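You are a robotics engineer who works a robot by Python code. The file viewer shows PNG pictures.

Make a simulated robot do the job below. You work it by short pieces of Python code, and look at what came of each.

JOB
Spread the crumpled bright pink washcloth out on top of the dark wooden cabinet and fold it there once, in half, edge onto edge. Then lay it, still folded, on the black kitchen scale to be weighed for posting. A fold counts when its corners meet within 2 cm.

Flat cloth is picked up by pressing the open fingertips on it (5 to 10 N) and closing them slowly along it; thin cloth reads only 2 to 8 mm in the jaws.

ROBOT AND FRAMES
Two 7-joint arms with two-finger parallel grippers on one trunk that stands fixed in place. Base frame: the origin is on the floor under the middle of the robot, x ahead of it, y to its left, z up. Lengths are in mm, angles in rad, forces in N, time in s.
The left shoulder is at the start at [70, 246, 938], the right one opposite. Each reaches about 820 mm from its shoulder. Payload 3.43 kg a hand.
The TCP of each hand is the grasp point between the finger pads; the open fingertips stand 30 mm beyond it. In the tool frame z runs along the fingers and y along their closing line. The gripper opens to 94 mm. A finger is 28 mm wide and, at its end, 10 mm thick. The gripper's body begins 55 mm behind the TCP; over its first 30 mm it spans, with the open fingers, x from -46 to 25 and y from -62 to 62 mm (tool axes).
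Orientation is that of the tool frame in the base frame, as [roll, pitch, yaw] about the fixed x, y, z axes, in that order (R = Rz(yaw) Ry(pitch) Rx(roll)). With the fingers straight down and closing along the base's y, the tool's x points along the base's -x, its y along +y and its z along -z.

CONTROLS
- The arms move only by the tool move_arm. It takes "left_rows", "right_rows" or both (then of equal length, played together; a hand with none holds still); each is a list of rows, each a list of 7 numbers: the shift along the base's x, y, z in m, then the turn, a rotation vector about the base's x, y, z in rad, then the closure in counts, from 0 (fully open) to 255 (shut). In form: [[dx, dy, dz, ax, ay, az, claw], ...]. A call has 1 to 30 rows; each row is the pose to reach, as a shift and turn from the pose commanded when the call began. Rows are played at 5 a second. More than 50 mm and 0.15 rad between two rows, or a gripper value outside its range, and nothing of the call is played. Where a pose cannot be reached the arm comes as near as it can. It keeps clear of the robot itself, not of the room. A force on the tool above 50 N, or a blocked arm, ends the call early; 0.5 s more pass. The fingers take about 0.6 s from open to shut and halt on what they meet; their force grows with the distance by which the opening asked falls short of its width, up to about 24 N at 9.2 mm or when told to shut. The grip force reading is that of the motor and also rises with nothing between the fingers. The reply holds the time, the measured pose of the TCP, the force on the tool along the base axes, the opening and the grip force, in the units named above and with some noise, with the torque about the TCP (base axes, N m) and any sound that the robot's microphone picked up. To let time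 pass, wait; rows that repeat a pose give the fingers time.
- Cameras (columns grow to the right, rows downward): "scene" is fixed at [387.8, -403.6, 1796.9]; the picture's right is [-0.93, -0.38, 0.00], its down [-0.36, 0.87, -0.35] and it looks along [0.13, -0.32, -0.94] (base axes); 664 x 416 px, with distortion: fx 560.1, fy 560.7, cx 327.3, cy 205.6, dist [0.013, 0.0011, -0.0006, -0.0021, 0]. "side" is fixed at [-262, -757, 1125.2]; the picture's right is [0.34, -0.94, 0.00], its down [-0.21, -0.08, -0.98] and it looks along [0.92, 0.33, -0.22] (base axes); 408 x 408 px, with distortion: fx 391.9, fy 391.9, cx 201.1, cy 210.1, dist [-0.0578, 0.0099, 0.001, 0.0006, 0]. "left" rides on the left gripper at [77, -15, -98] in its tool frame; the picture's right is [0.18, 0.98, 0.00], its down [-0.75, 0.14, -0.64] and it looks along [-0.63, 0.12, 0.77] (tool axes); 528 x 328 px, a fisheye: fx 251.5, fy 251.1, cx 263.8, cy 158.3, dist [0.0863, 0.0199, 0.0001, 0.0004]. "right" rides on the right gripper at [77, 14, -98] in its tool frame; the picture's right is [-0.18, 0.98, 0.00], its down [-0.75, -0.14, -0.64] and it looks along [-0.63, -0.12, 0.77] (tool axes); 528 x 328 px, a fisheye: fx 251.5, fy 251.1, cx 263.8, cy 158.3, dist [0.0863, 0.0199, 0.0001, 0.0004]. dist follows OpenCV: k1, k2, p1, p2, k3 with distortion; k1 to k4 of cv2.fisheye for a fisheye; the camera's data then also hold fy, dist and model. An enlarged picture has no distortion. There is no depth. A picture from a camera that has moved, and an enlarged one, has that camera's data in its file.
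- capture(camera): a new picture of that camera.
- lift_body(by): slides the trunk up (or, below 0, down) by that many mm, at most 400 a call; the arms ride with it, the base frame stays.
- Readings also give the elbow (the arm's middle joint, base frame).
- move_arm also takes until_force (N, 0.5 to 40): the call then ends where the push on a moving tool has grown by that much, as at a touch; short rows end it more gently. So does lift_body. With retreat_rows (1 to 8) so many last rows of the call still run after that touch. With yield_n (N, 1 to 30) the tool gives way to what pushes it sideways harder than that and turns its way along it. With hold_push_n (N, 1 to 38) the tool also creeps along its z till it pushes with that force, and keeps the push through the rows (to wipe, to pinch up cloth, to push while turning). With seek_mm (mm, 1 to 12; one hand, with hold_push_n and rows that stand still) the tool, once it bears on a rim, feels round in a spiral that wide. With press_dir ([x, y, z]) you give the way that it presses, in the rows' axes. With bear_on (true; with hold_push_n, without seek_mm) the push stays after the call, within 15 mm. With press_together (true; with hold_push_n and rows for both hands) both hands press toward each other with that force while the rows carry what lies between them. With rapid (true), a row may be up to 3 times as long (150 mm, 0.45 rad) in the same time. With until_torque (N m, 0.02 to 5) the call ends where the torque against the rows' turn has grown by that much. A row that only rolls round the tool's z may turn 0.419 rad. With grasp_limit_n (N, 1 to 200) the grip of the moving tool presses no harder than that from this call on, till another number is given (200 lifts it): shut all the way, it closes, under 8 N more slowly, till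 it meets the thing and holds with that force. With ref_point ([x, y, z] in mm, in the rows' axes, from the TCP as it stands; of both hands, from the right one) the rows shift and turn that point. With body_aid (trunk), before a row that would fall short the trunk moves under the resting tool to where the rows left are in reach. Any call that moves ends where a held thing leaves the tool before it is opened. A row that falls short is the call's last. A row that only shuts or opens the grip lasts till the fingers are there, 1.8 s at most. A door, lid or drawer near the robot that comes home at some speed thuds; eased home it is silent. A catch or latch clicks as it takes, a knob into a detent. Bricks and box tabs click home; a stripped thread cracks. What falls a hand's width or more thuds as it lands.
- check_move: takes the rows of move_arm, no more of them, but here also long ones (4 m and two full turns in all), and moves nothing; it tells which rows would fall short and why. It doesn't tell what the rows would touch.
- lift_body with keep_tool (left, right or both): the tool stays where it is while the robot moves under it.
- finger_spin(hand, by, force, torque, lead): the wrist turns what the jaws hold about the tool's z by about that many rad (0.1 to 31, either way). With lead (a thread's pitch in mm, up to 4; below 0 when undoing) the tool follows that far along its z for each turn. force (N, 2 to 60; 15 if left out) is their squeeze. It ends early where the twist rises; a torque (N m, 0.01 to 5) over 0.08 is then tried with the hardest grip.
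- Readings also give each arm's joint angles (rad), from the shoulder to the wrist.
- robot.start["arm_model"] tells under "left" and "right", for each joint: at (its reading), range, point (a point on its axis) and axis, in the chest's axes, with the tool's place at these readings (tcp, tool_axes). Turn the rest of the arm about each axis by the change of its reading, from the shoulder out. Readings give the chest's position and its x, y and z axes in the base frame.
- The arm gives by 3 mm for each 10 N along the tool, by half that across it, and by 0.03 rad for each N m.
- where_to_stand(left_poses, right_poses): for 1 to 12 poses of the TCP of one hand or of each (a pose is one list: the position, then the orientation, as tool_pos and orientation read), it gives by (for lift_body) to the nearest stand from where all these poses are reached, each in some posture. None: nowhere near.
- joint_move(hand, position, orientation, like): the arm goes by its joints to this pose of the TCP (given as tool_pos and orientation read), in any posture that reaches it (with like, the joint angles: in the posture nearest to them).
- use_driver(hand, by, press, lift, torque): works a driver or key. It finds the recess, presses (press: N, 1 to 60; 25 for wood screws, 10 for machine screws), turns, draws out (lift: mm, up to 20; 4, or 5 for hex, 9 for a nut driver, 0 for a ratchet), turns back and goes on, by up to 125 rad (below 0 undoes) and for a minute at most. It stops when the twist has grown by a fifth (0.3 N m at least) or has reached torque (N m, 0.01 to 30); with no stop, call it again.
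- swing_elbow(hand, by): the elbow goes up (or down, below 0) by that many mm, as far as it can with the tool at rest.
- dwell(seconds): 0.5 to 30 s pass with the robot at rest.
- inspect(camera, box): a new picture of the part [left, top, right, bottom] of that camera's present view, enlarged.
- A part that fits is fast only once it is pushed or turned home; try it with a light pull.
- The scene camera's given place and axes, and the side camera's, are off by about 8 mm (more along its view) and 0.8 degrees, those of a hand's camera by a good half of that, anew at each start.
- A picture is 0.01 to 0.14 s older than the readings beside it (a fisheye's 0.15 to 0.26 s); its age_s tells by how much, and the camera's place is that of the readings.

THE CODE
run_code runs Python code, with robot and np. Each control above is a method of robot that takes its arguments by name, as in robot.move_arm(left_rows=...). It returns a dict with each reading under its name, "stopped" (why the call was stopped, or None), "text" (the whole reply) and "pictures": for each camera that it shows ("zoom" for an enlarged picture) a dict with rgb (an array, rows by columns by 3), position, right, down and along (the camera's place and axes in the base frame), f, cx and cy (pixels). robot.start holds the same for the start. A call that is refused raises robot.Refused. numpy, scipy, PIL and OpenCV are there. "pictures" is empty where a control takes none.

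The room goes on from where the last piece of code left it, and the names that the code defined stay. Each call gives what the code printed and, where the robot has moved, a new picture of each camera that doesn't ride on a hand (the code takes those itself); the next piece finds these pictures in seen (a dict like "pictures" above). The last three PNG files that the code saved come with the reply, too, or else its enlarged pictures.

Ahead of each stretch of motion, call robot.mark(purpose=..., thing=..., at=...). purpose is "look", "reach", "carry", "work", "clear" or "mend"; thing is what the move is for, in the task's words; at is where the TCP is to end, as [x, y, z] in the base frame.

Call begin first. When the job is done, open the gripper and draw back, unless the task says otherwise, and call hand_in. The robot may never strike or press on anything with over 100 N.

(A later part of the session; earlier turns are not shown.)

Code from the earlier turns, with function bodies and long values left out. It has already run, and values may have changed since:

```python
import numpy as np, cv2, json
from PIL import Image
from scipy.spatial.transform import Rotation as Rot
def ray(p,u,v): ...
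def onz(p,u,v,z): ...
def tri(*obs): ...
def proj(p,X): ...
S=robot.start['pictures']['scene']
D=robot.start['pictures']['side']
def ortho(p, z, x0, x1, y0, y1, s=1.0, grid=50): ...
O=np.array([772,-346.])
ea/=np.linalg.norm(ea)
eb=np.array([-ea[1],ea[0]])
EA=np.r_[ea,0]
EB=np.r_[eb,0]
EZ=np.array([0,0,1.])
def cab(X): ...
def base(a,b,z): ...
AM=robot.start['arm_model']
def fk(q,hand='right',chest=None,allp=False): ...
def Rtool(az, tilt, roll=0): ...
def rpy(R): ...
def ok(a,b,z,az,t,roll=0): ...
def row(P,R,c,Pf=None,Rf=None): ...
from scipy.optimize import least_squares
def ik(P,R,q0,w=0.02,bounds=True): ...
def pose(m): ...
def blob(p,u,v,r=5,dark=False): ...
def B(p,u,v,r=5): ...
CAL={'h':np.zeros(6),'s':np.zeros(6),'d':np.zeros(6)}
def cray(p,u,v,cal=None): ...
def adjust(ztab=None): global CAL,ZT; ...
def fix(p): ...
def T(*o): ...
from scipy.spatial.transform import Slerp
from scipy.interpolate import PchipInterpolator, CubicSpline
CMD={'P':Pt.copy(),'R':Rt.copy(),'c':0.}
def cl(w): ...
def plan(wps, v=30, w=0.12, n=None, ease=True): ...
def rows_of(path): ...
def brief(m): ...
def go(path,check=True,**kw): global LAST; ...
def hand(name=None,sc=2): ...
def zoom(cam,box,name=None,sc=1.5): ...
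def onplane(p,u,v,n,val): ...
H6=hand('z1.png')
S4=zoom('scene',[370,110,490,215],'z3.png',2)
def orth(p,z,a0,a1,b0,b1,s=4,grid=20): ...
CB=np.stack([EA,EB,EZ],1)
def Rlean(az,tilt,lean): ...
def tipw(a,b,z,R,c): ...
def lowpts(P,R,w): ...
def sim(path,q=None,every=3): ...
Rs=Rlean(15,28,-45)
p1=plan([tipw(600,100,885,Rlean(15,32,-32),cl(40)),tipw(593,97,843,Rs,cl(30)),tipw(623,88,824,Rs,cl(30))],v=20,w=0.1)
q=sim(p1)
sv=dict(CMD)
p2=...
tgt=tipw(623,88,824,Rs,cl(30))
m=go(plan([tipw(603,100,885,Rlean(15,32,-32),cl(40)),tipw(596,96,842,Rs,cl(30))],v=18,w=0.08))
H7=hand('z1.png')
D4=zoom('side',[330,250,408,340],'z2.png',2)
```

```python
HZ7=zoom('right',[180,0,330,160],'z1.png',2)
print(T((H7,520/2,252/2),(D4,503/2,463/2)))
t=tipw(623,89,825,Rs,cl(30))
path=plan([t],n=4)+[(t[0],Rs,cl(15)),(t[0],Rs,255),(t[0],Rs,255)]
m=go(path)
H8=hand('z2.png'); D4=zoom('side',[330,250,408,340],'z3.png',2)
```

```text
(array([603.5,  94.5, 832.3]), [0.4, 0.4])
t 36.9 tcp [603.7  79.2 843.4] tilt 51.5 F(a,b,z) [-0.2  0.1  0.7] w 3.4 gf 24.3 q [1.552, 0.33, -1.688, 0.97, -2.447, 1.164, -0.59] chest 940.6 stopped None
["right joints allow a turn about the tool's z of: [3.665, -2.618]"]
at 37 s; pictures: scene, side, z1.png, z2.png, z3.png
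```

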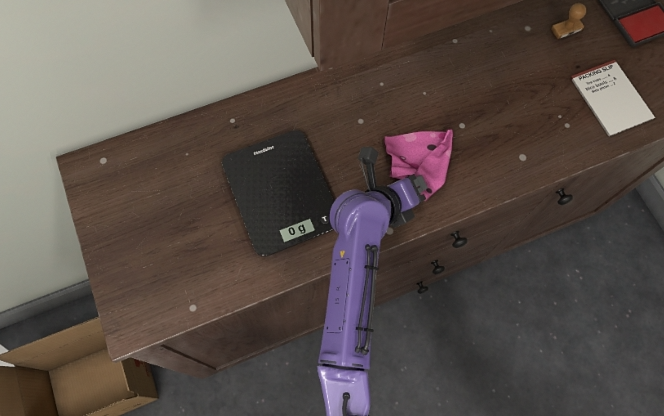

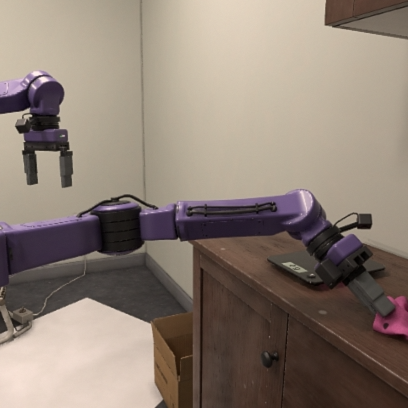

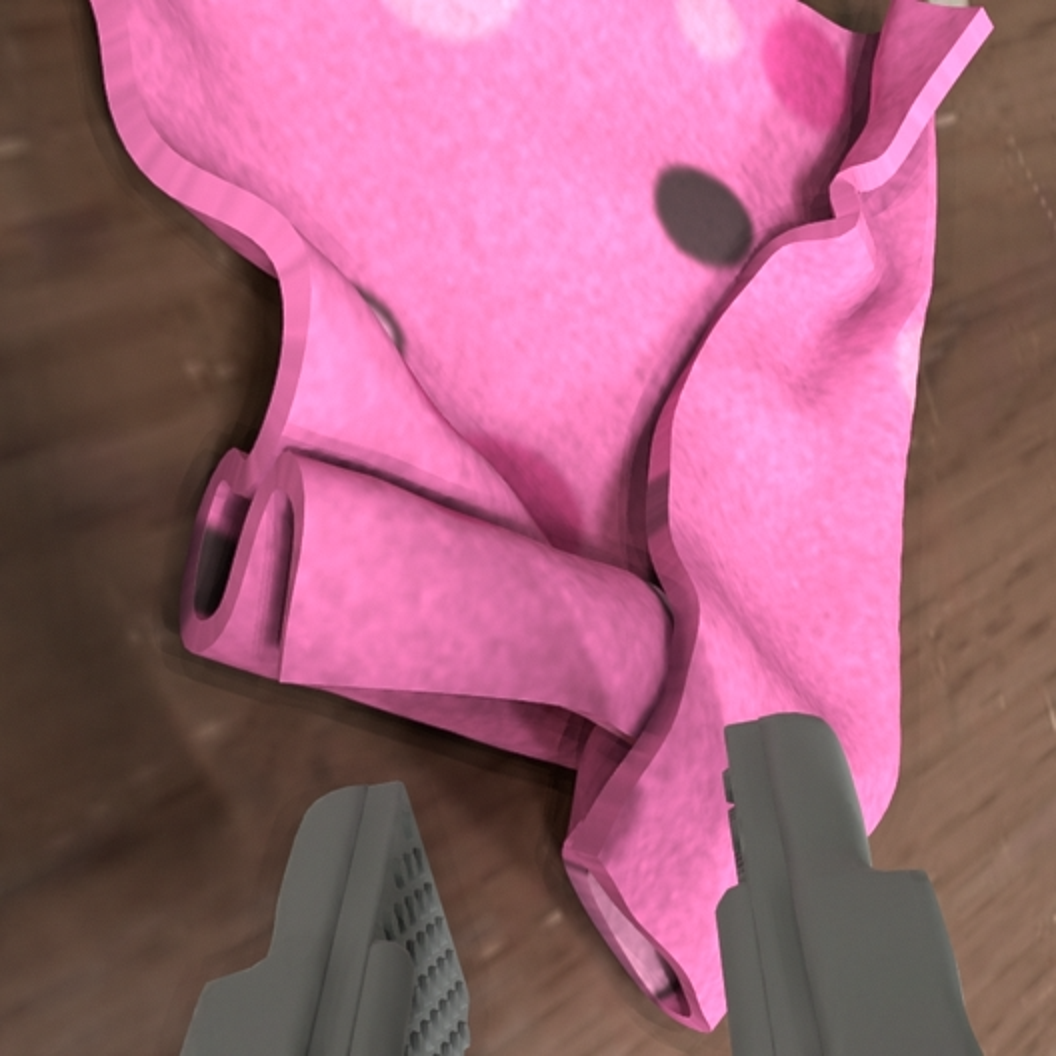

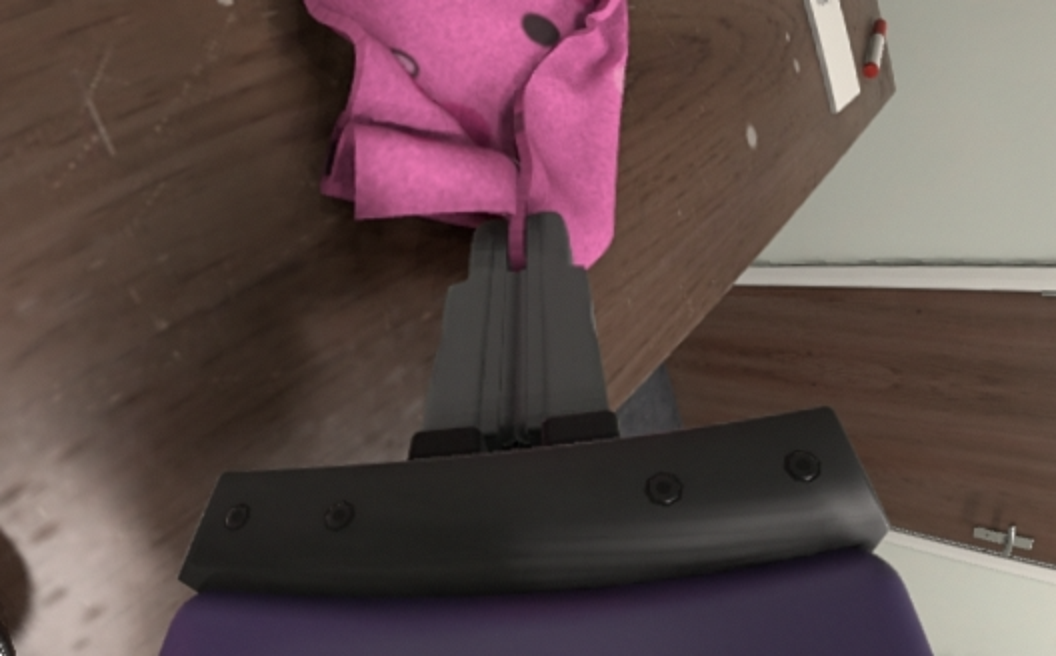

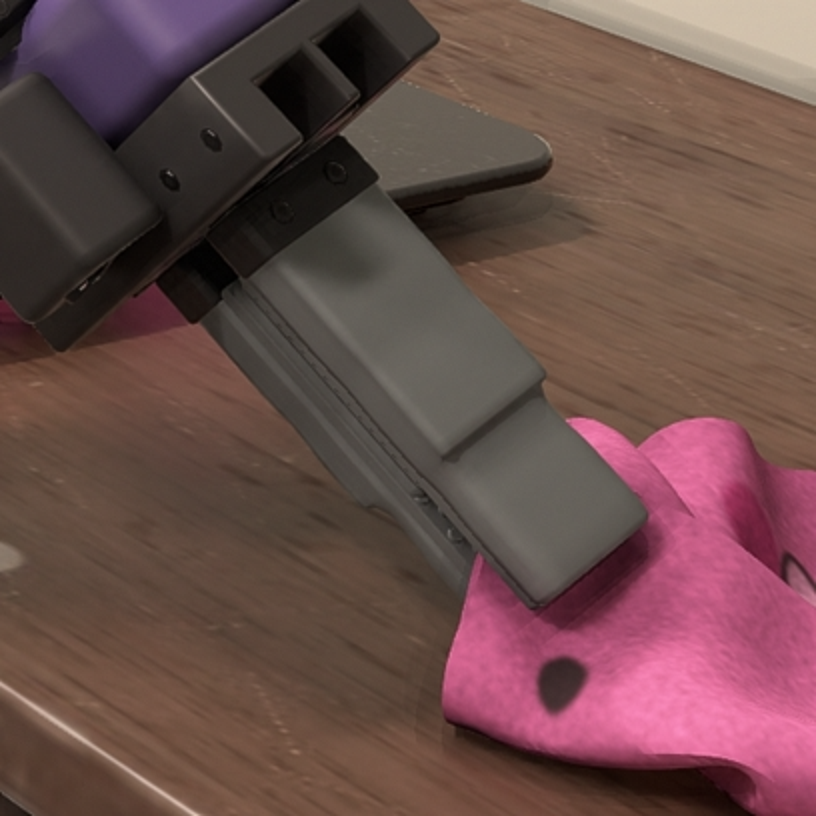

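```python
p2=plan([tipw(640,78,858,Rlean(22,28,-25),255),tipw(675,58,866,Rlean(34,28,5),255),tipw(708,38,842,Rlean(46,28,32),255),tipw(735,22,816,Rlean(54,28,48),255)],v=15,w=0.09)
robot.mark(purpose='work',thing='unfold the flap of the pink washcloth',at=[float(x) for x in p2[-1][0]])
m=go(p2)
H9=hand('z1.png'); S4=zoom('scene',[365,110,495,225],'z2.png',2);D4=zoom('side',[330,250,408,360],'z3.png',2)
```

```text
t 42.6 tcp [736.   -2.  834.1] tilt 53.8 F(a,b,z) [ 0.1 -0.6 -0.6] w 3.4 gf 24.2 q [2.356, 0.654, -1.468, 1.492, -1.501, 1.121, -0.894] chest 939.5 stopped None
["right joints allow a turn about the tool's z of: [3.84, -2.094]"]
at 43 s; pictures: scene, side, z1.png, z2.png, z3.png
```

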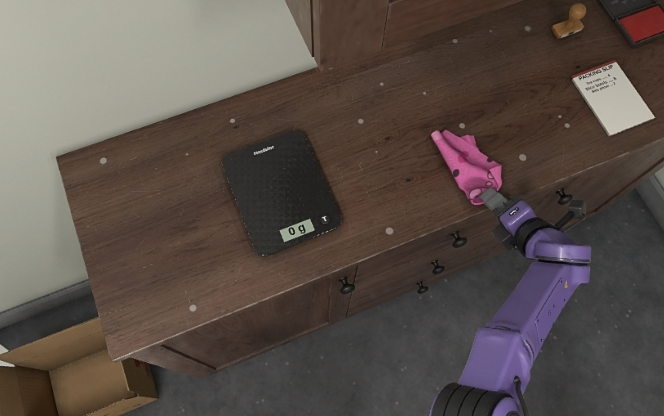

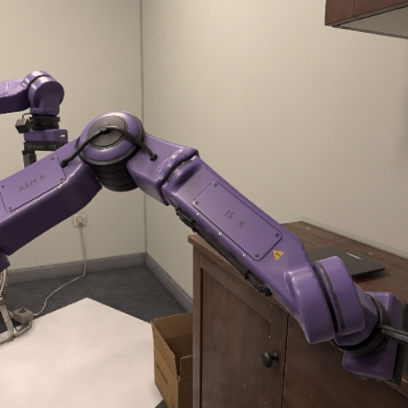

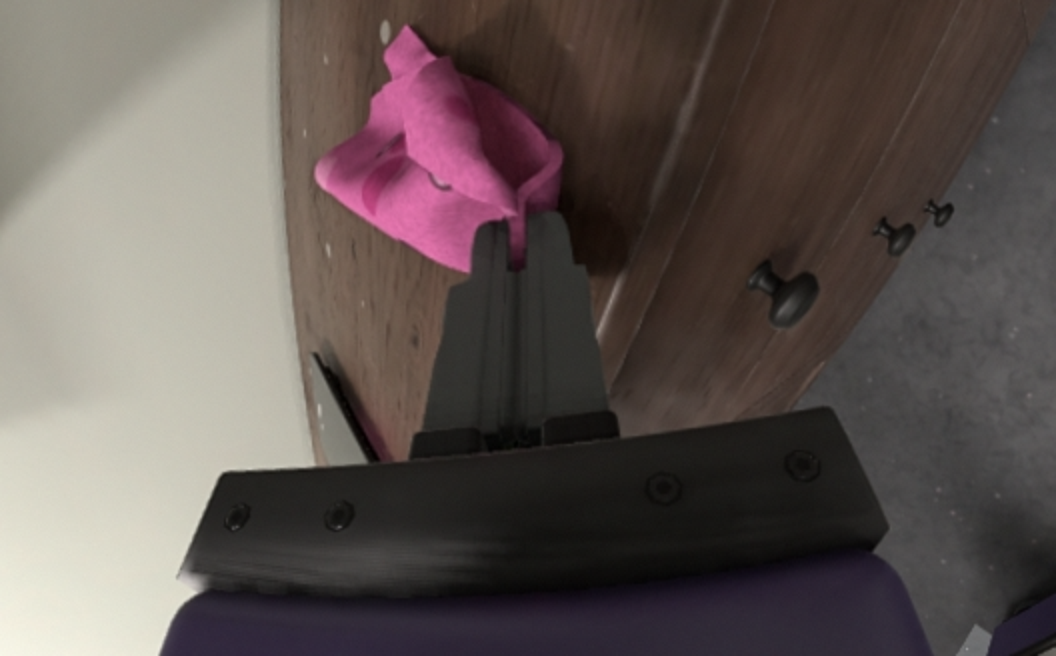

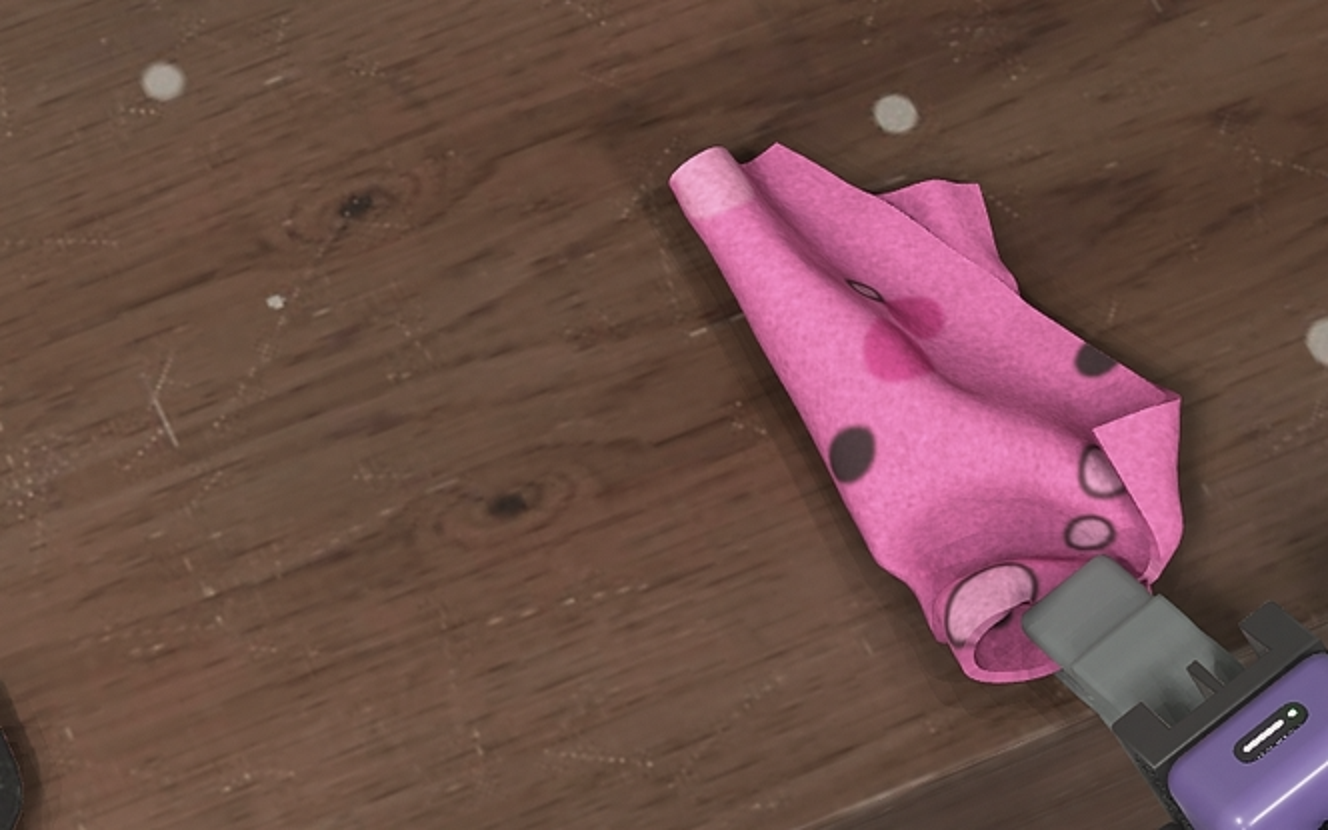

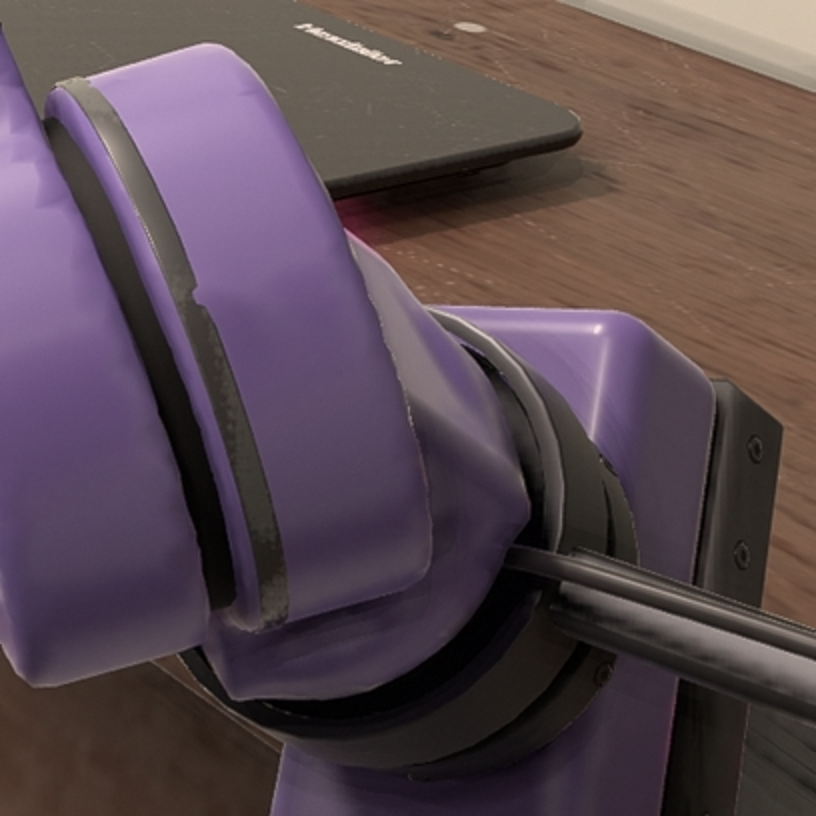

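```python
RNGS={h:np.array(AM[h]['range']) for h in('left','right')}
def ik(P,R,q0,hand='right',w=0.02):
    q0=np.array(q0,float);G=RNGS[hand]
    def f(q):
        p,r=fk(q,hand); return np.r_[(p-P)/100,Rot.from_matrix(r@R.T).as_rotvec(),w*(q-q0)*np.array([1,1,1,.1,.3,.3,.1])]
    s=least_squares(f,np.clip(q0,G[:,0]+1e-3,G[:,1]-1e-3),bounds=(G[:,0],G[:,1])); p,r=fk(s.x,hand)
    return s.x,np.linalg.norm(p-P)
def pose(m,h='right'): return np.array(m[h+'_tool_pos']),Rot.from_euler('xyz',m[h+'_orientation']).as_matrix()
CM={'right':CMD,'left':dict(zip('PR',pose(robot.start,'left')),c=0.)}
def plan(wps,v=30,w=0.12,n=None,ease=True,h='right',start=None):
    st=(CM[h]['P'],CM[h]['R'],CM[h]['c']) if start is None else start
    Ps=[st[0]]+[np.array(x[0],float) for x in wps];Rs=[st[1]]+[x[1] for x in wps];cs=[st[2]]+[x[2] for x in wps]
    d=[max(np.linalg.norm(Ps[i+1]-Ps[i])/v,Rot.from_matrix(Rs[i+1]@Rs[i].T).magnitude()/w,1e-3) for i in range(len(wps))]
    t=np.r_[0,np.cumsum(d)]
    if n is None: n=int(np.ceil(t[-1]))+(1 if ease else 0)
    s=np.arange(1,n+1)/n
    if ease: s=0.7*s+0.3*(0.5-0.5*np.cos(np.pi*s))
    s=np.clip(s*t[-1],0,t[-1])
    Pc=np.array([np.r_[(p[:2]-O)@ea,(p[:2]-O)@eb,p[2]] for p in Ps])
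    Pi=PchipInterpolator(t,Pc)(s);Ri=Slerp(t,Rot.from_matrix(np.array(Rs)))(s).as_matrix();ci=np.interp(s,t,cs)
    return [(base(*Pi[i]),Ri[i],float(ci[i])) for i in range(n)]
def rows_of(path,h='right'): return [[float(x) for x in row(P,R,c,CM[h]['P'],CM[h]['R'])] for P,R,c in path]
def brief(m,hs=('right',)):
    for h in hs:
        P,R=pose(m,h); F=np.array(m[h+'_force'])
        print(h,'t',m['time'],'tcp',P,'cab',cab(P),'F',F,'w',m[h+'_grip_width'],'gf',m[h+'_gripper_force'],'q',m[h+'_joint angles'],'elbow',m[h+'_elbow'])
    ex=[l for l in m['text'].split('\n') if not l.startswith(('left_','right_','time','trunk','chest')) and 'joints allow' not in l]
    print('chest',m['chest position'][2],ex if ex else '')
def go(path=None,left=None,check=True,**kw):
    global LAST
    ps={h:p for h,p in(('right',path),('left',left)) if p is not None}
    n=max(len(p) for p in ps.values()); ps={h:p+[p[-1]]*(n-len(p)) for h,p in ps.items()}
    args={h+'_rows':rows_of(p,h) for h,p in ps.items()}
    if check:
        c=robot.check_move(**args)['text']
        if 'every row' not in c: print('NOT MOVED:',c); return None
    m=robot.move_arm(**args,**kw);LAST=m
    for h,p in ps.items():
        if m['stopped'] or 'hold_push_n' in kw:
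            P,R=pose(m,h);CM[h].update(P=P,R=(p[-1][1] if Rot.from_matrix(R@p[-1][1].T).magnitude()<0.03 else R),c=p[-1][2])
        else: CM[h].update(P=p[-1][0],R=p[-1][1],c=p[-1][2])
    brief(m,('right','left') if left is not None else ('right',));return m
def sim(path,h='right',q=None,every=3):
    q=np.array(LAST[h+'_joint angles']) if q is None else q
    for i,(P,R,c) in enumerate(path):
        qn,e=ik(P,R,q,h);dq=np.abs(qn-q).max();q=qn
        if i%every==0 or i==len(path)-1: print(i,P.round(),q.round(2),'dq',round(dq,2),'e',round(e,1),'elbow',fk(q,h,allp=True)[2][3].round())
    return q
def Rzx(z,x):
    z=np.array(z,float);z/=np.linalg.norm(z);x=np.array(x,float);x-=z*(x@z);x/=np.linalg.norm(x);return np.stack([x,np.cross(z,x),z],1)
RM=Rzx([0.35,-0.1,-0.93],[0,-1,0])
pr=plan([(base(700,-15,920),Rlean(50,28,25),255),(base(560,-110,1010),Rlean(46,15,15),255),(np.array([450,-260,1040.]),RM,255)],v=30,w=0.1)
print(len(pr));sim(pr)
RL=Rzx([0.2,-0.9,-0.35],[0,0,1])
pl=plan([(np.array([440,-20,990.]),RL,cl(60))],n=len(pr),h='left');sim(pl,'left')
print(robot.check_move(right_rows=rows_of(pr),left_rows=rows_of(pl,'left'))['text'])
```

```text
26
0 [ 245. -854.  850.] [ 2.36  0.64 -1.49  1.45 -1.6   1.1  -0.81] dq 0.1 e 0.0 elbow [ 224. -443. 1089.]
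3 [ 255. -834.  902.] [ 2.36  0.5  -1.56  1.42 -1.96  1.1  -0.59] dq 0.13 e 0.0 elbow [ 240. -411. 1110.]
6 [ 268. -789.  953.] [ 2.38  0.35 -1.62  1.43 -2.27  1.27 -0.5 ] dq 0.08 e 0.0 elbow [ 250. -372. 1131.]
9 [ 284. -698.  999.] [ 2.4   0.09 -1.67  1.58 -2.52  1.53 -0.54] dq 0.09 e 0.0 elbow [ 261. -303. 1152.]
12 [ 309. -607. 1017.] [ 2.38 -0.17 -1.68  1.75 -2.63  1.69 -0.55] dq 0.09 e 0.0 elbow [ 268. -227. 1152.]
15 [ 339. -517. 1028.] [ 2.15 -0.4  -1.87  1.9  -2.64  2.03 -0.69] dq 0.26 e 0.0 elbow [ 298. -159. 1098.]
18 [ 373. -429. 1035.] [ 1.58 -0.4  -2.44  2.03 -2.86  2.86 -1.21] dq 0.19 e 11.3 elbow [ 344. -151.  965.]
21 [ 407. -349. 1039.] [ 1.47 -0.4  -2.57  1.9  -2.78  2.86 -0.99] dq 0.07 e 69.7 elbow [ 345. -148.  937.]
24 [ 440. -280. 1040.] [ 1.47 -0.4  -2.57  1.77 -2.48  2.86 -0.71] dq 0.14 e 119.5 elbow [ 345. -148.  936.]
25 [ 450. -260. 1040.] [ 0.96 -0.4  -2.57  2.4  -1.11  2.86 -0.2 ] dq 1.37 e 49.6 elbow [ 308. -148.  802.]
0 [ 479.  -90. 1002.] [ 2.27 -0.13  1.3   0.91  1.63  2.14 -2.82] dq 0.05 e 0.0 elbow [ 292.  181. 1116.]
3 [ 475.  -83. 1001.] [ 2.26 -0.04  1.3   1.    1.78  2.03 -2.61] dq 0.08 e 0.0 elbow [ 297.  207. 1118.]
6 [ 471.  -75. 1000.] [ 2.26  0.08  1.3   1.13  1.95  1.87 -2.35] dq 0.09 e 0.0 elbow [ 301.  242. 1117.]
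9 [466. -66. 998.] [ 2.25  0.22  1.3   1.28  2.13  1.66 -2.08] dq 0.09 e 0.0 elbow [ 300.  283. 1114.]
12 [460. -56. 996.] [ 2.24  0.37  1.29  1.46  2.29  1.42 -1.82] dq 0.09 e 0.0 elbow [ 295.  326. 1107.]
15 [455. -46. 995.] [ 2.24  0.52  1.27  1.63  2.42  1.17 -1.56] dq 0.09 e 0.0 elbow [ 284.  366. 1097.]
18 [450. -37. 993.] [ 2.24  0.65  1.26  1.8   2.51  0.91 -1.31] dq 0.08 e 0.0 elbow [ 270.  400. 1085.]
21 [445. -29. 992.] [ 2.24  0.76  1.24  1.95  2.54  0.68 -1.07] dq 0.08 e 0.0 elbow [ 256.  426. 1073.]
24 [441. -22. 990.] [ 2.24  0.84  1.23  2.07  2.5   0.48 -0.8 ] dq 0.09 e 0.0 elbow [ 244.  444. 1064.]
25 [440. -20. 990.] [ 2.25  0.86  1.22  2.1   2.47  0.42 -0.7 ] dq 0.1 e 0.0 elbow [ 240.  448. 1062.]
right hand would fall short: row 19, 20, 21, 22, 23, 24, 25, 26 (row 19: joint 2, 5 at its end (1 is at the shoulder); short by 30.0 mm and 0.017 rad; another posture of the arm reaches the last pose; with body_aid the robot looks for a place from which the rows are in reach)
at 43 s; pictures: scene, side
```

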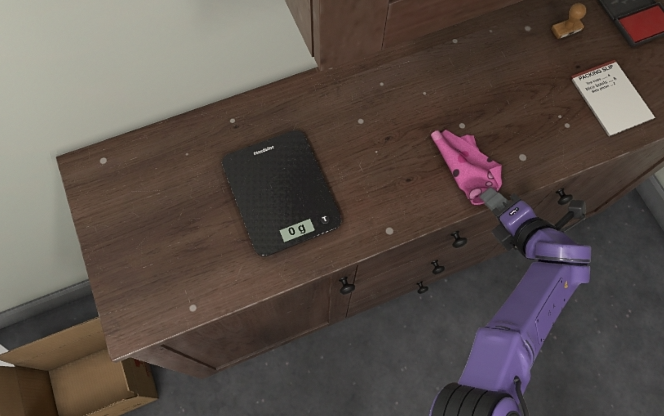

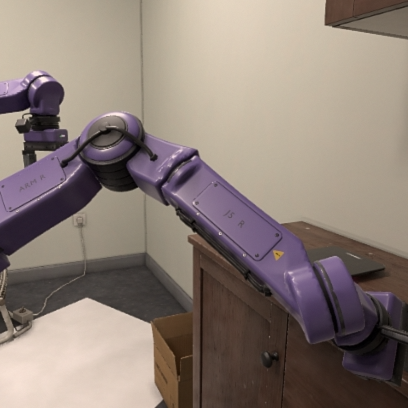

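```python
for (a,b,z) in [(330,-130,1050),(260,-130,1050),(200,-130,1050)]:
  print('scene px',proj(S,base(a,b,z-100)).round(),'side',proj(D,base(a,b,z-100)).round(),base(a,b,z).round())
  for az,t in [(-30,35),(-45,45),(-70,35),(-70,50),(-90,50)]:
    pr=plan([(base(690,-20,925),Rlean(35,32,28),255),(base(540,-90,1020),Rlean(az/2,(32+t)/2,12),255),(base(a,b,z),Rtool(az,t),255)],v=35,w=0.11)
    c=robot.check_move(right_rows=rows_of(pr))['text']
    q=np.array(LAST['right_joint angles'])
    for P,R,_ in pr[::2]+pr[-1:]: q,e=ik(P,R,q)
    print(a,b,z,az,t,len(pr),q.round(2),round(e),c[:110])
```

```text
scene px [[312. 346.]] side [[193. 212.]] [ 445. -483. 1050.]
330 -130 1050 -30 35 20 [ 2.78 -0.4  -1.12  1.82 -2.54  1.35 -1.34] 0 every row is in reach
330 -130 1050 -45 45 21 [ 2.64 -0.4  -1.31  1.89 -2.25  1.61 -1.9 ] 0 every row is in reach
330 -130 1050 -70 35 23 [ 2.36 -0.24 -1.55  1.62 -2.58  2.31 -2.56] 0 every row is in reach
330 -130 1050 -70 50 23 [ 2.38 -0.23 -1.54  1.75 -2.41  2.35 -2.68] 0 every row is in reach
330 -130 1050 -90 50 25 [ 2.5  -0.05 -1.36  1.54 -2.73  2.53 -3.  ] 0 every row is in reach
scene px [[267. 365.]] side [[180. 205.]] [ 495. -434. 1050.]
260 -130 1050 -30 35 22 [ 2.86 -0.4  -0.88  1.76 -2.61  1.21 -1.05] 0 every row is in reach
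260 -130 1050 -45 45 23 [ 2.84 -0.4  -0.97  1.86 -2.28  1.28 -1.58] 0 every row is in reach
260 -130 1050 -70 35 25 [ 2.31 -0.36 -1.51  1.59 -2.46  2.24 -2.38] 0 every row is in reach
260 -130 1050 -70 50 25 [ 2.32 -0.36 -1.49  1.75 -2.23  2.25 -2.48] 0 every row is in reach
260 -130 1050 -90 50 26 [ 2.34 -0.19 -1.42  1.54 -2.58  2.61 -2.95] 0 every row is in reach
scene px [[228. 381.]] side [[170. 200.]] [ 538. -392. 1050.]
200 -130 1050 -30 35 24 [ 2.85 -0.4  -0.74  1.67 -2.66  1.15 -0.85] 0 every row is in reach
200 -130 1050 -45 45 25 [ 2.86 -0.4  -0.8   1.79 -2.3   1.13 -1.37] 0 every row is in reach
200 -130 1050 -70 35 27 [ 2.42 -0.4  -1.29  1.53 -2.39  1.99 -2.08] 0 every row is in reach
200 -130 1050 -70 50 26 [ 2.52 -0.4  -1.19  1.71 -2.14  1.86 -2.16] 0 every row is in reach
200 -130 1050 -90 50 28 [ 2.29 -0.28 -1.39  1.51 -2.38  2.5  -2.74] 0 every row is in reach
at 43 s; pictures: scene, side
```

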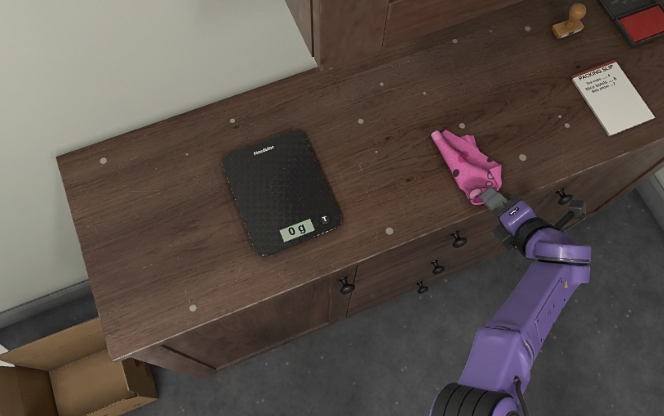

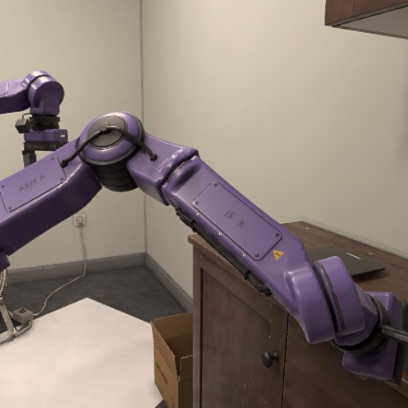

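```python
PM=base(205,-140,1050);RM=Rtool(-38,36)
pr=plan([(base(690,-20,925),Rlean(35,32,28),255),(base(520,-90,1020),Rlean(-10,32,10),255),(PM,RM,255)],v=30,w=0.1)
RL=Rzx([0.35,-0.92,-0.12],[0,0,1]);PL=np.array([470,-215,985.])
pl=plan([(PL,RL,0)],n=len(pr),h='left');print(len(pr));sim(pl,'left',every=8)
robot.mark(purpose='mend',thing='lift the pink washcloth to pull its creases out between both hands',at=[float(x) for x in PM])
m=go(pr,pl)
def hand(name=None,sc=2,h='right'):
    q=robot.capture(camera=h);p=q['pictures'][h];p['cam']='h' if h=='right' else 'l';p['Pt'],p['Rt']=pose(LAST,h)
    if name: Image.fromarray(p['rgb']).resize((528*sc,328*sc),Image.BICUBIC).save(name)
    return p
def zoom(cam,box,name=None,sc=1.5):
    p=robot.inspect(camera=cam,box=[int(x) for x in box])['pictures']['zoom'];p['cam']={'right':'h','scene':'s','side':'d','left':'l'}[cam]
    if cam in('right','left'): p['Pt'],p['Rt']=pose(LAST,cam)
    if name:
        im=Image.fromarray(p['rgb']); im.resize((int(im.width*sc),int(im.height*sc)),Image.BICUBIC).save(name)
    return p
CAL['l']=np.zeros(6)
def fix(p):
    q=dict(p);c=CAL[p['cam']];Rr=p['Rt'] if p['cam'] in 'hl' else np.eye(3);Q=Rot.from_rotvec(Rr@c[3:])
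    q['position']=np.array(p['position'])+Rr@c[:3]
    for k in('right','down','along'):q[k]=Q.apply(p[k])
    return q
L1=hand('z1.png',h='left');D4=zoom('side',[115,140,235,275],'z2.png',2);S4=zoom('scene',[150,300,300,415],'z3.png',1.6)
```

```text
25
0 [ 480.  -96. 1002.] [ 2.27 -0.15  1.3   0.89  1.64  2.14 -2.82] dq 0.05 e 0.0 elbow [ 292.  175. 1114.]
8 [ 477. -134.  997.] [ 2.19  0.03  1.31  1.07  2.19  1.6  -2.11] dq 0.1 e 0.0 elbow [ 311.  225. 1103.]
16 [ 473. -179.  990.] [ 2.12  0.25  1.31  1.52  2.67  0.63 -1.34] dq 0.13 e 0.0 elbow [ 319.  290. 1084.]
24 [ 470. -215.  985.] [ 2.21  0.18  1.17  1.77  2.86 -0.3  -0.51] dq 0.15 e 0.0 elbow [ 311.  270. 1102.]
right t 51.8 tcp [ 526.7 -391.2 1049.6] cab [ 207.4 -138.5 1049.6] F [ 0.1 -0.2  0.1] w 3.1 gf 24.2 q [-0.52, 1.967, -2.053, 1.728, 1.073, 1.815, 0.052] elbow [148.3, -501.5, 1052.7]
left t 51.8 tcp [ 470.  -214.9  985.7] cab [ 125.3 -304.5  985.7] F [ 0.1  0.4 -0.4] w 93.7 gf 0.1 q [1.613, 0.279, 1.721, 1.789, 0.654, 0.473, 0.75] elbow [355.4, 297.0, 955.6]
chest 941.0
at 54 s; pictures: scene, side, z1.png, z2.png, z3.png
```

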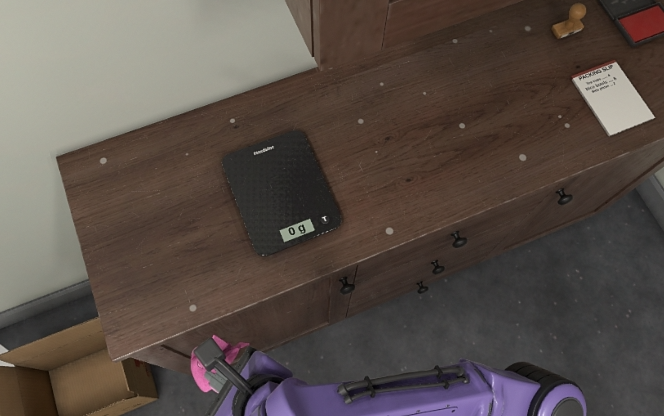

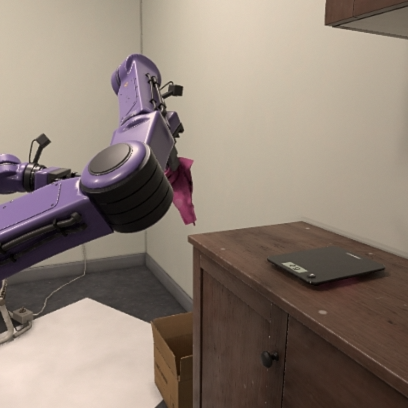

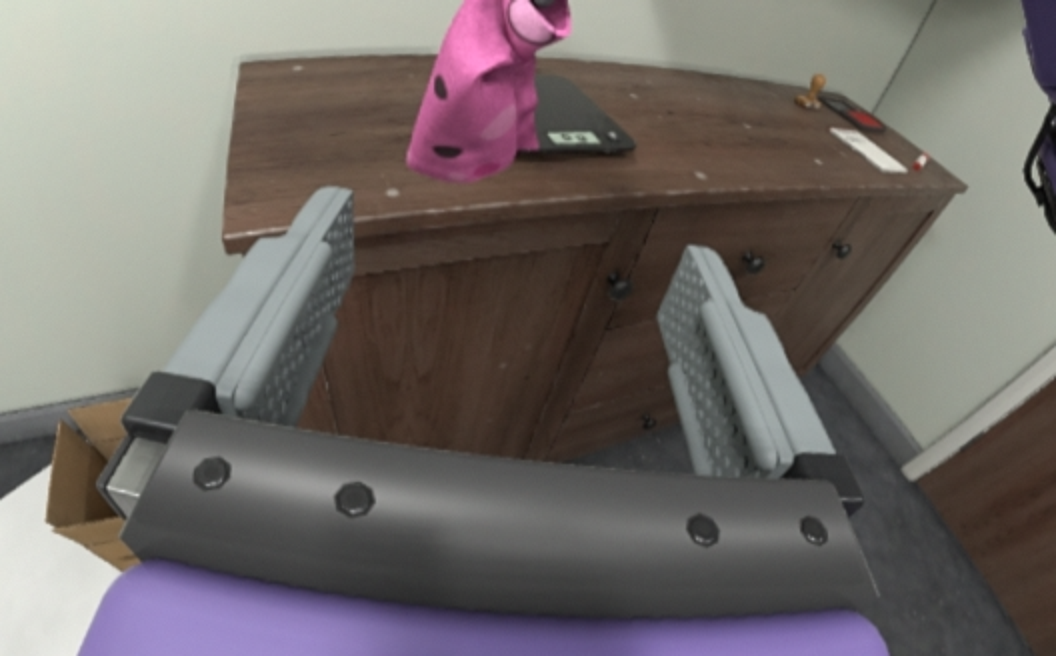

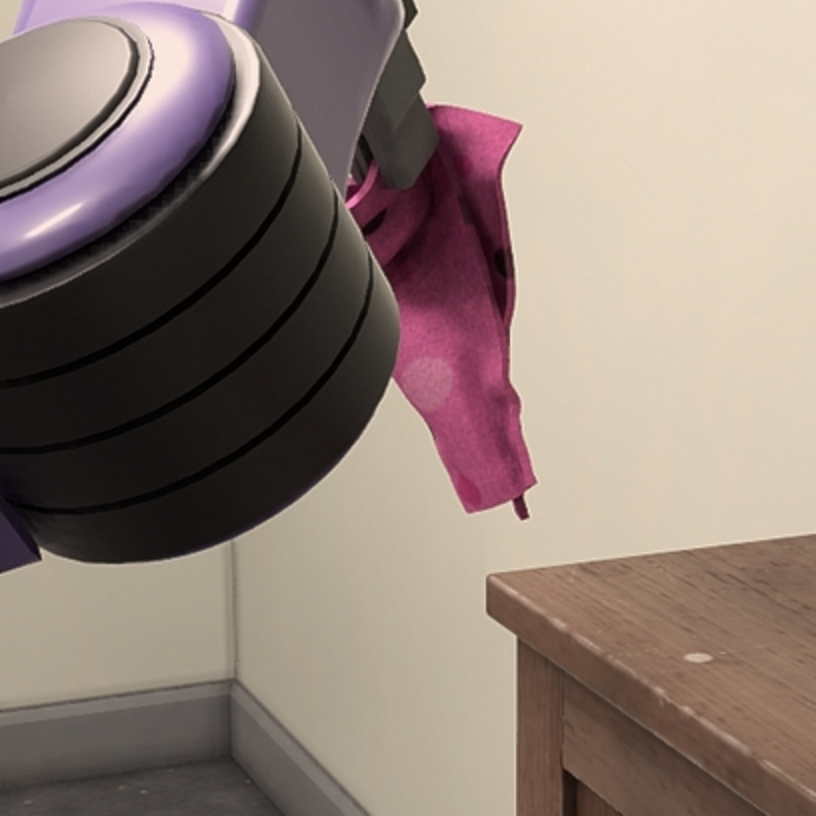

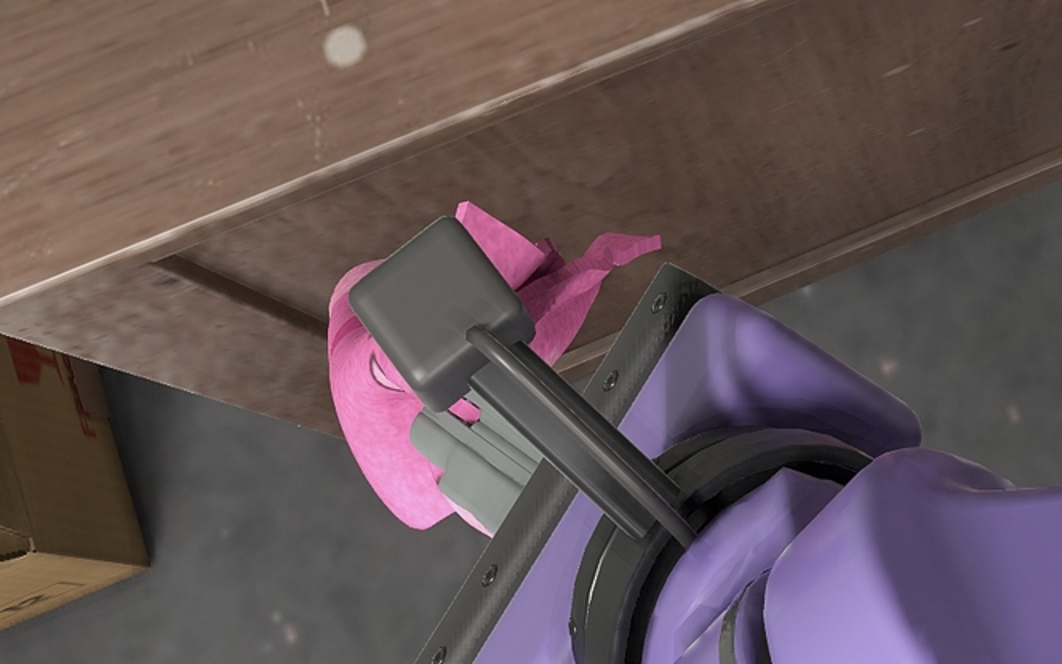

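```python
LZ=zoom('left',[190,0,300,100],'z1.png',2);H10=hand('z2.png');D5=zoom('side',[160,150,205,230],'z3.png',2.2)
print('tip',cab(CMD['P']+30*CMD['R'][:,2]),CMD['P']+30*CMD['R'][:,2])
print('FL?',T((D4,522/2,126/2),(S4,466/1.6,203/1.6)),'low',T((D4,524/2,518/2),(S4,660/1.6,240/1.6)))
```

```text
tip [ 194.1 -126.1 1025.7] [ 544.8785046  -390.83261755 1025.72949017]
FL? (array([ 210.1,  -79.9, 1037. ]), [0.3, 0.3]) low (array([235.2, -84.9, 891.9]), [4.0, 4.0])
at 54 s; pictures: z1.png, z2.png, z3.png
```

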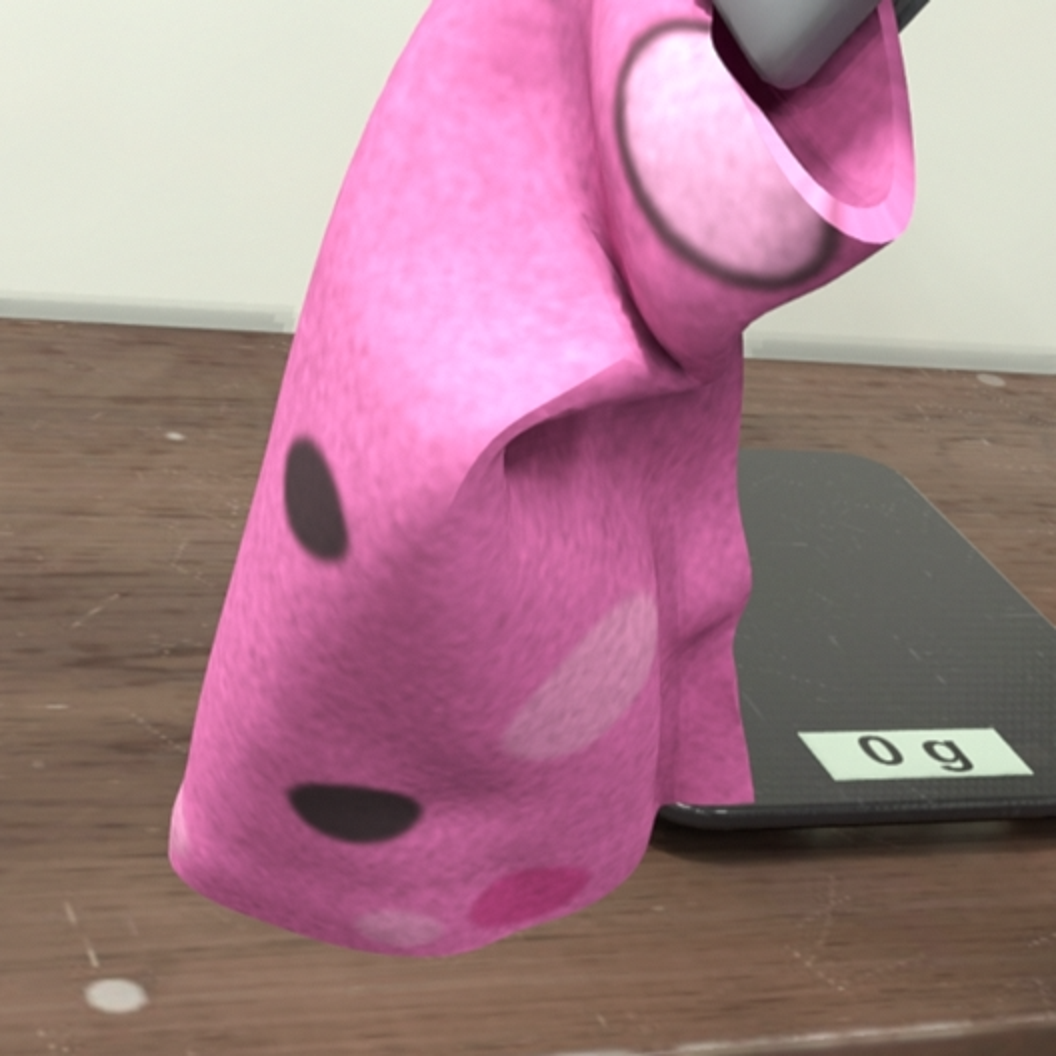

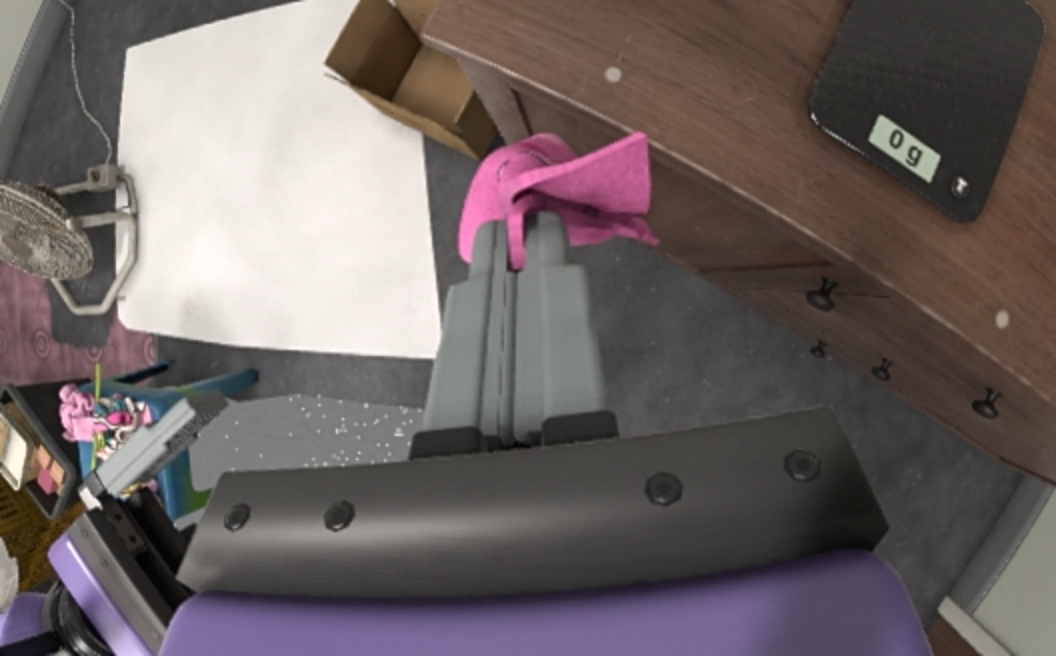

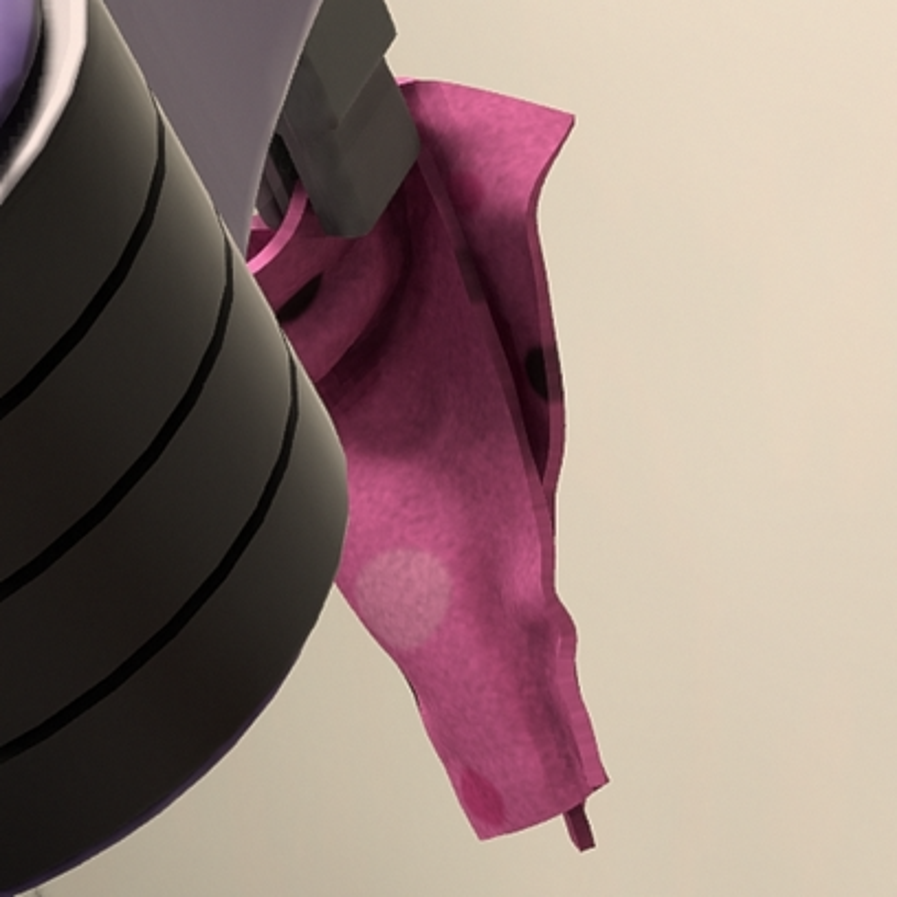

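```python
LP=[(B(L1,149,34,3),base(76.8,367.5,797)),(B(L1,196,96,4),base(156,26.4,797)),(B(L1,350,88,4),base(540,28.8,797)),(B(L1,316.5,47.5,3),base(579.9,263.3,797)),(B(L1,373.5,63,3),base(765.7,179.3,797))]
LF=[(352,192,[14,-47,30]),(354,272,[-14,-47,30]),(690,247,[14,47,30]),(657,318,[-14,47,30])]
def f(x):
    CAL['l']=x;p=fix(L1);res=list(x[:3]/4)+list(x[3:]/.008)
    for (pp,u,v),X in LP:
        o,d=ray(p,u,v);res+=list(np.cross(d,X-o)/(1+0.003*np.linalg.norm(X-o)))
    for u,v,t in LF:
        o,d=ray(p,u/2-.25,v/2-.25);res+=list(np.cross(d,L1['Pt']+L1['Rt']@t-o))
    return np.array(res)
s=least_squares(f,np.zeros(6),x_scale=[1,1,1,.002,.002,.002]);CAL['l']=s.x;print(s.cost,s.x[:3].round(1),np.degrees(s.x[3:]).round(2))
HZ=zoom('right',[220,55,340,145],'z1.png',1.8)
def TB(*o):
    X,e=tri(*[(fix(p),u,v) for p,u,v in o]); return X,e
def intool(X,h='right'):
    P,R=pose(LAST,h); return (R.T@(X-P)).round(1)
X,e=TB((H10,645/2,133/2),(D5,573/2.2,115/2.2));print('FL',X,e,intool(X))
X,e=TB((H10,650/2,205/2),(D5,535/2.2,205/2.2));print('left edge',X,e,intool(X))
X,e=TB((H10,520/2,182/2),(D5,400/2.2,78/2.2));print('front edge',X,e,intool(X))
def Rpsi(psi,tilt,side=0):
    h=np.array([np.cos(np.radians(psi)),np.sin(np.radians(psi)),0]);t=np.radians(tilt)
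    return Rot.from_rotvec(h*np.radians(side)).as_matrix()@Rzx(np.sin(t)*h-np.cos(t)*EZ,np.cos(t)*h+np.sin(t)*EZ)
print(np.degrees(np.arctan2(RM[1,0],RM[0,0])))
for y in(-150,-200):
  for psi,t in[(135,10),(135,25),(120,25),(120,36)]:
    pr=plan([(np.array([505,-290,1055.]),Rpsi(psi/2,(36+t)/2),255),(np.array([480,y,1060.]),Rpsi(psi,t),255)],v=25,w=0.11)
    pl=plan([(np.array([520,y+150,1025.]),Rpsi(-100,88),cl(50))],n=len(pr),h='left')
    print(y,psi,t,len(pr),robot.check_move(right_rows=rows_of(pr),left_rows=rows_of(pl,'left'))['text'][:200])
```

```text
4.825589707905008 [1.1 2.2 8.1] [ 0.31  0.06 -0.02]
FL [ 568.4 -433.3 1037.6] [0.4, 0.4] [31.  36.  37.4]
left edge [ 551.1 -431.7 1021.2] [0.6, 0.6] [ 7.3 36.9 40.4]
front edge [ 563.7 -397.5 1044.3] [0.1, 0.1] [27.1  1.2 26.4]
-7.828228246335685
-150 135 10 24 right hand would fall short: row 24 (row 24: joint 2 at its end (1 is at the shoulder); short by 8.0 mm and 0.07 rad; another posture of the arm reaches the last pose; with body_aid the robot looks fo
-150 135 25 24 right hand would fall short: row 24 (row 24: joint 2 at its end (1 is at the shoulder); short by 5.0 mm and 0.035 rad; another posture of the arm reaches the last pose; with body_aid the robot looks f
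-150 120 25 22 every row is in reach
-150 120 36 22 every row is in reach
-200 135 10 24 every row is in reach
-200 135 25 24 every row is in reach
-200 120 25 22 every row is in reach
-200 120 36 22 every row is in reach
at 54 s; pictures: scene, side, z1.png
```

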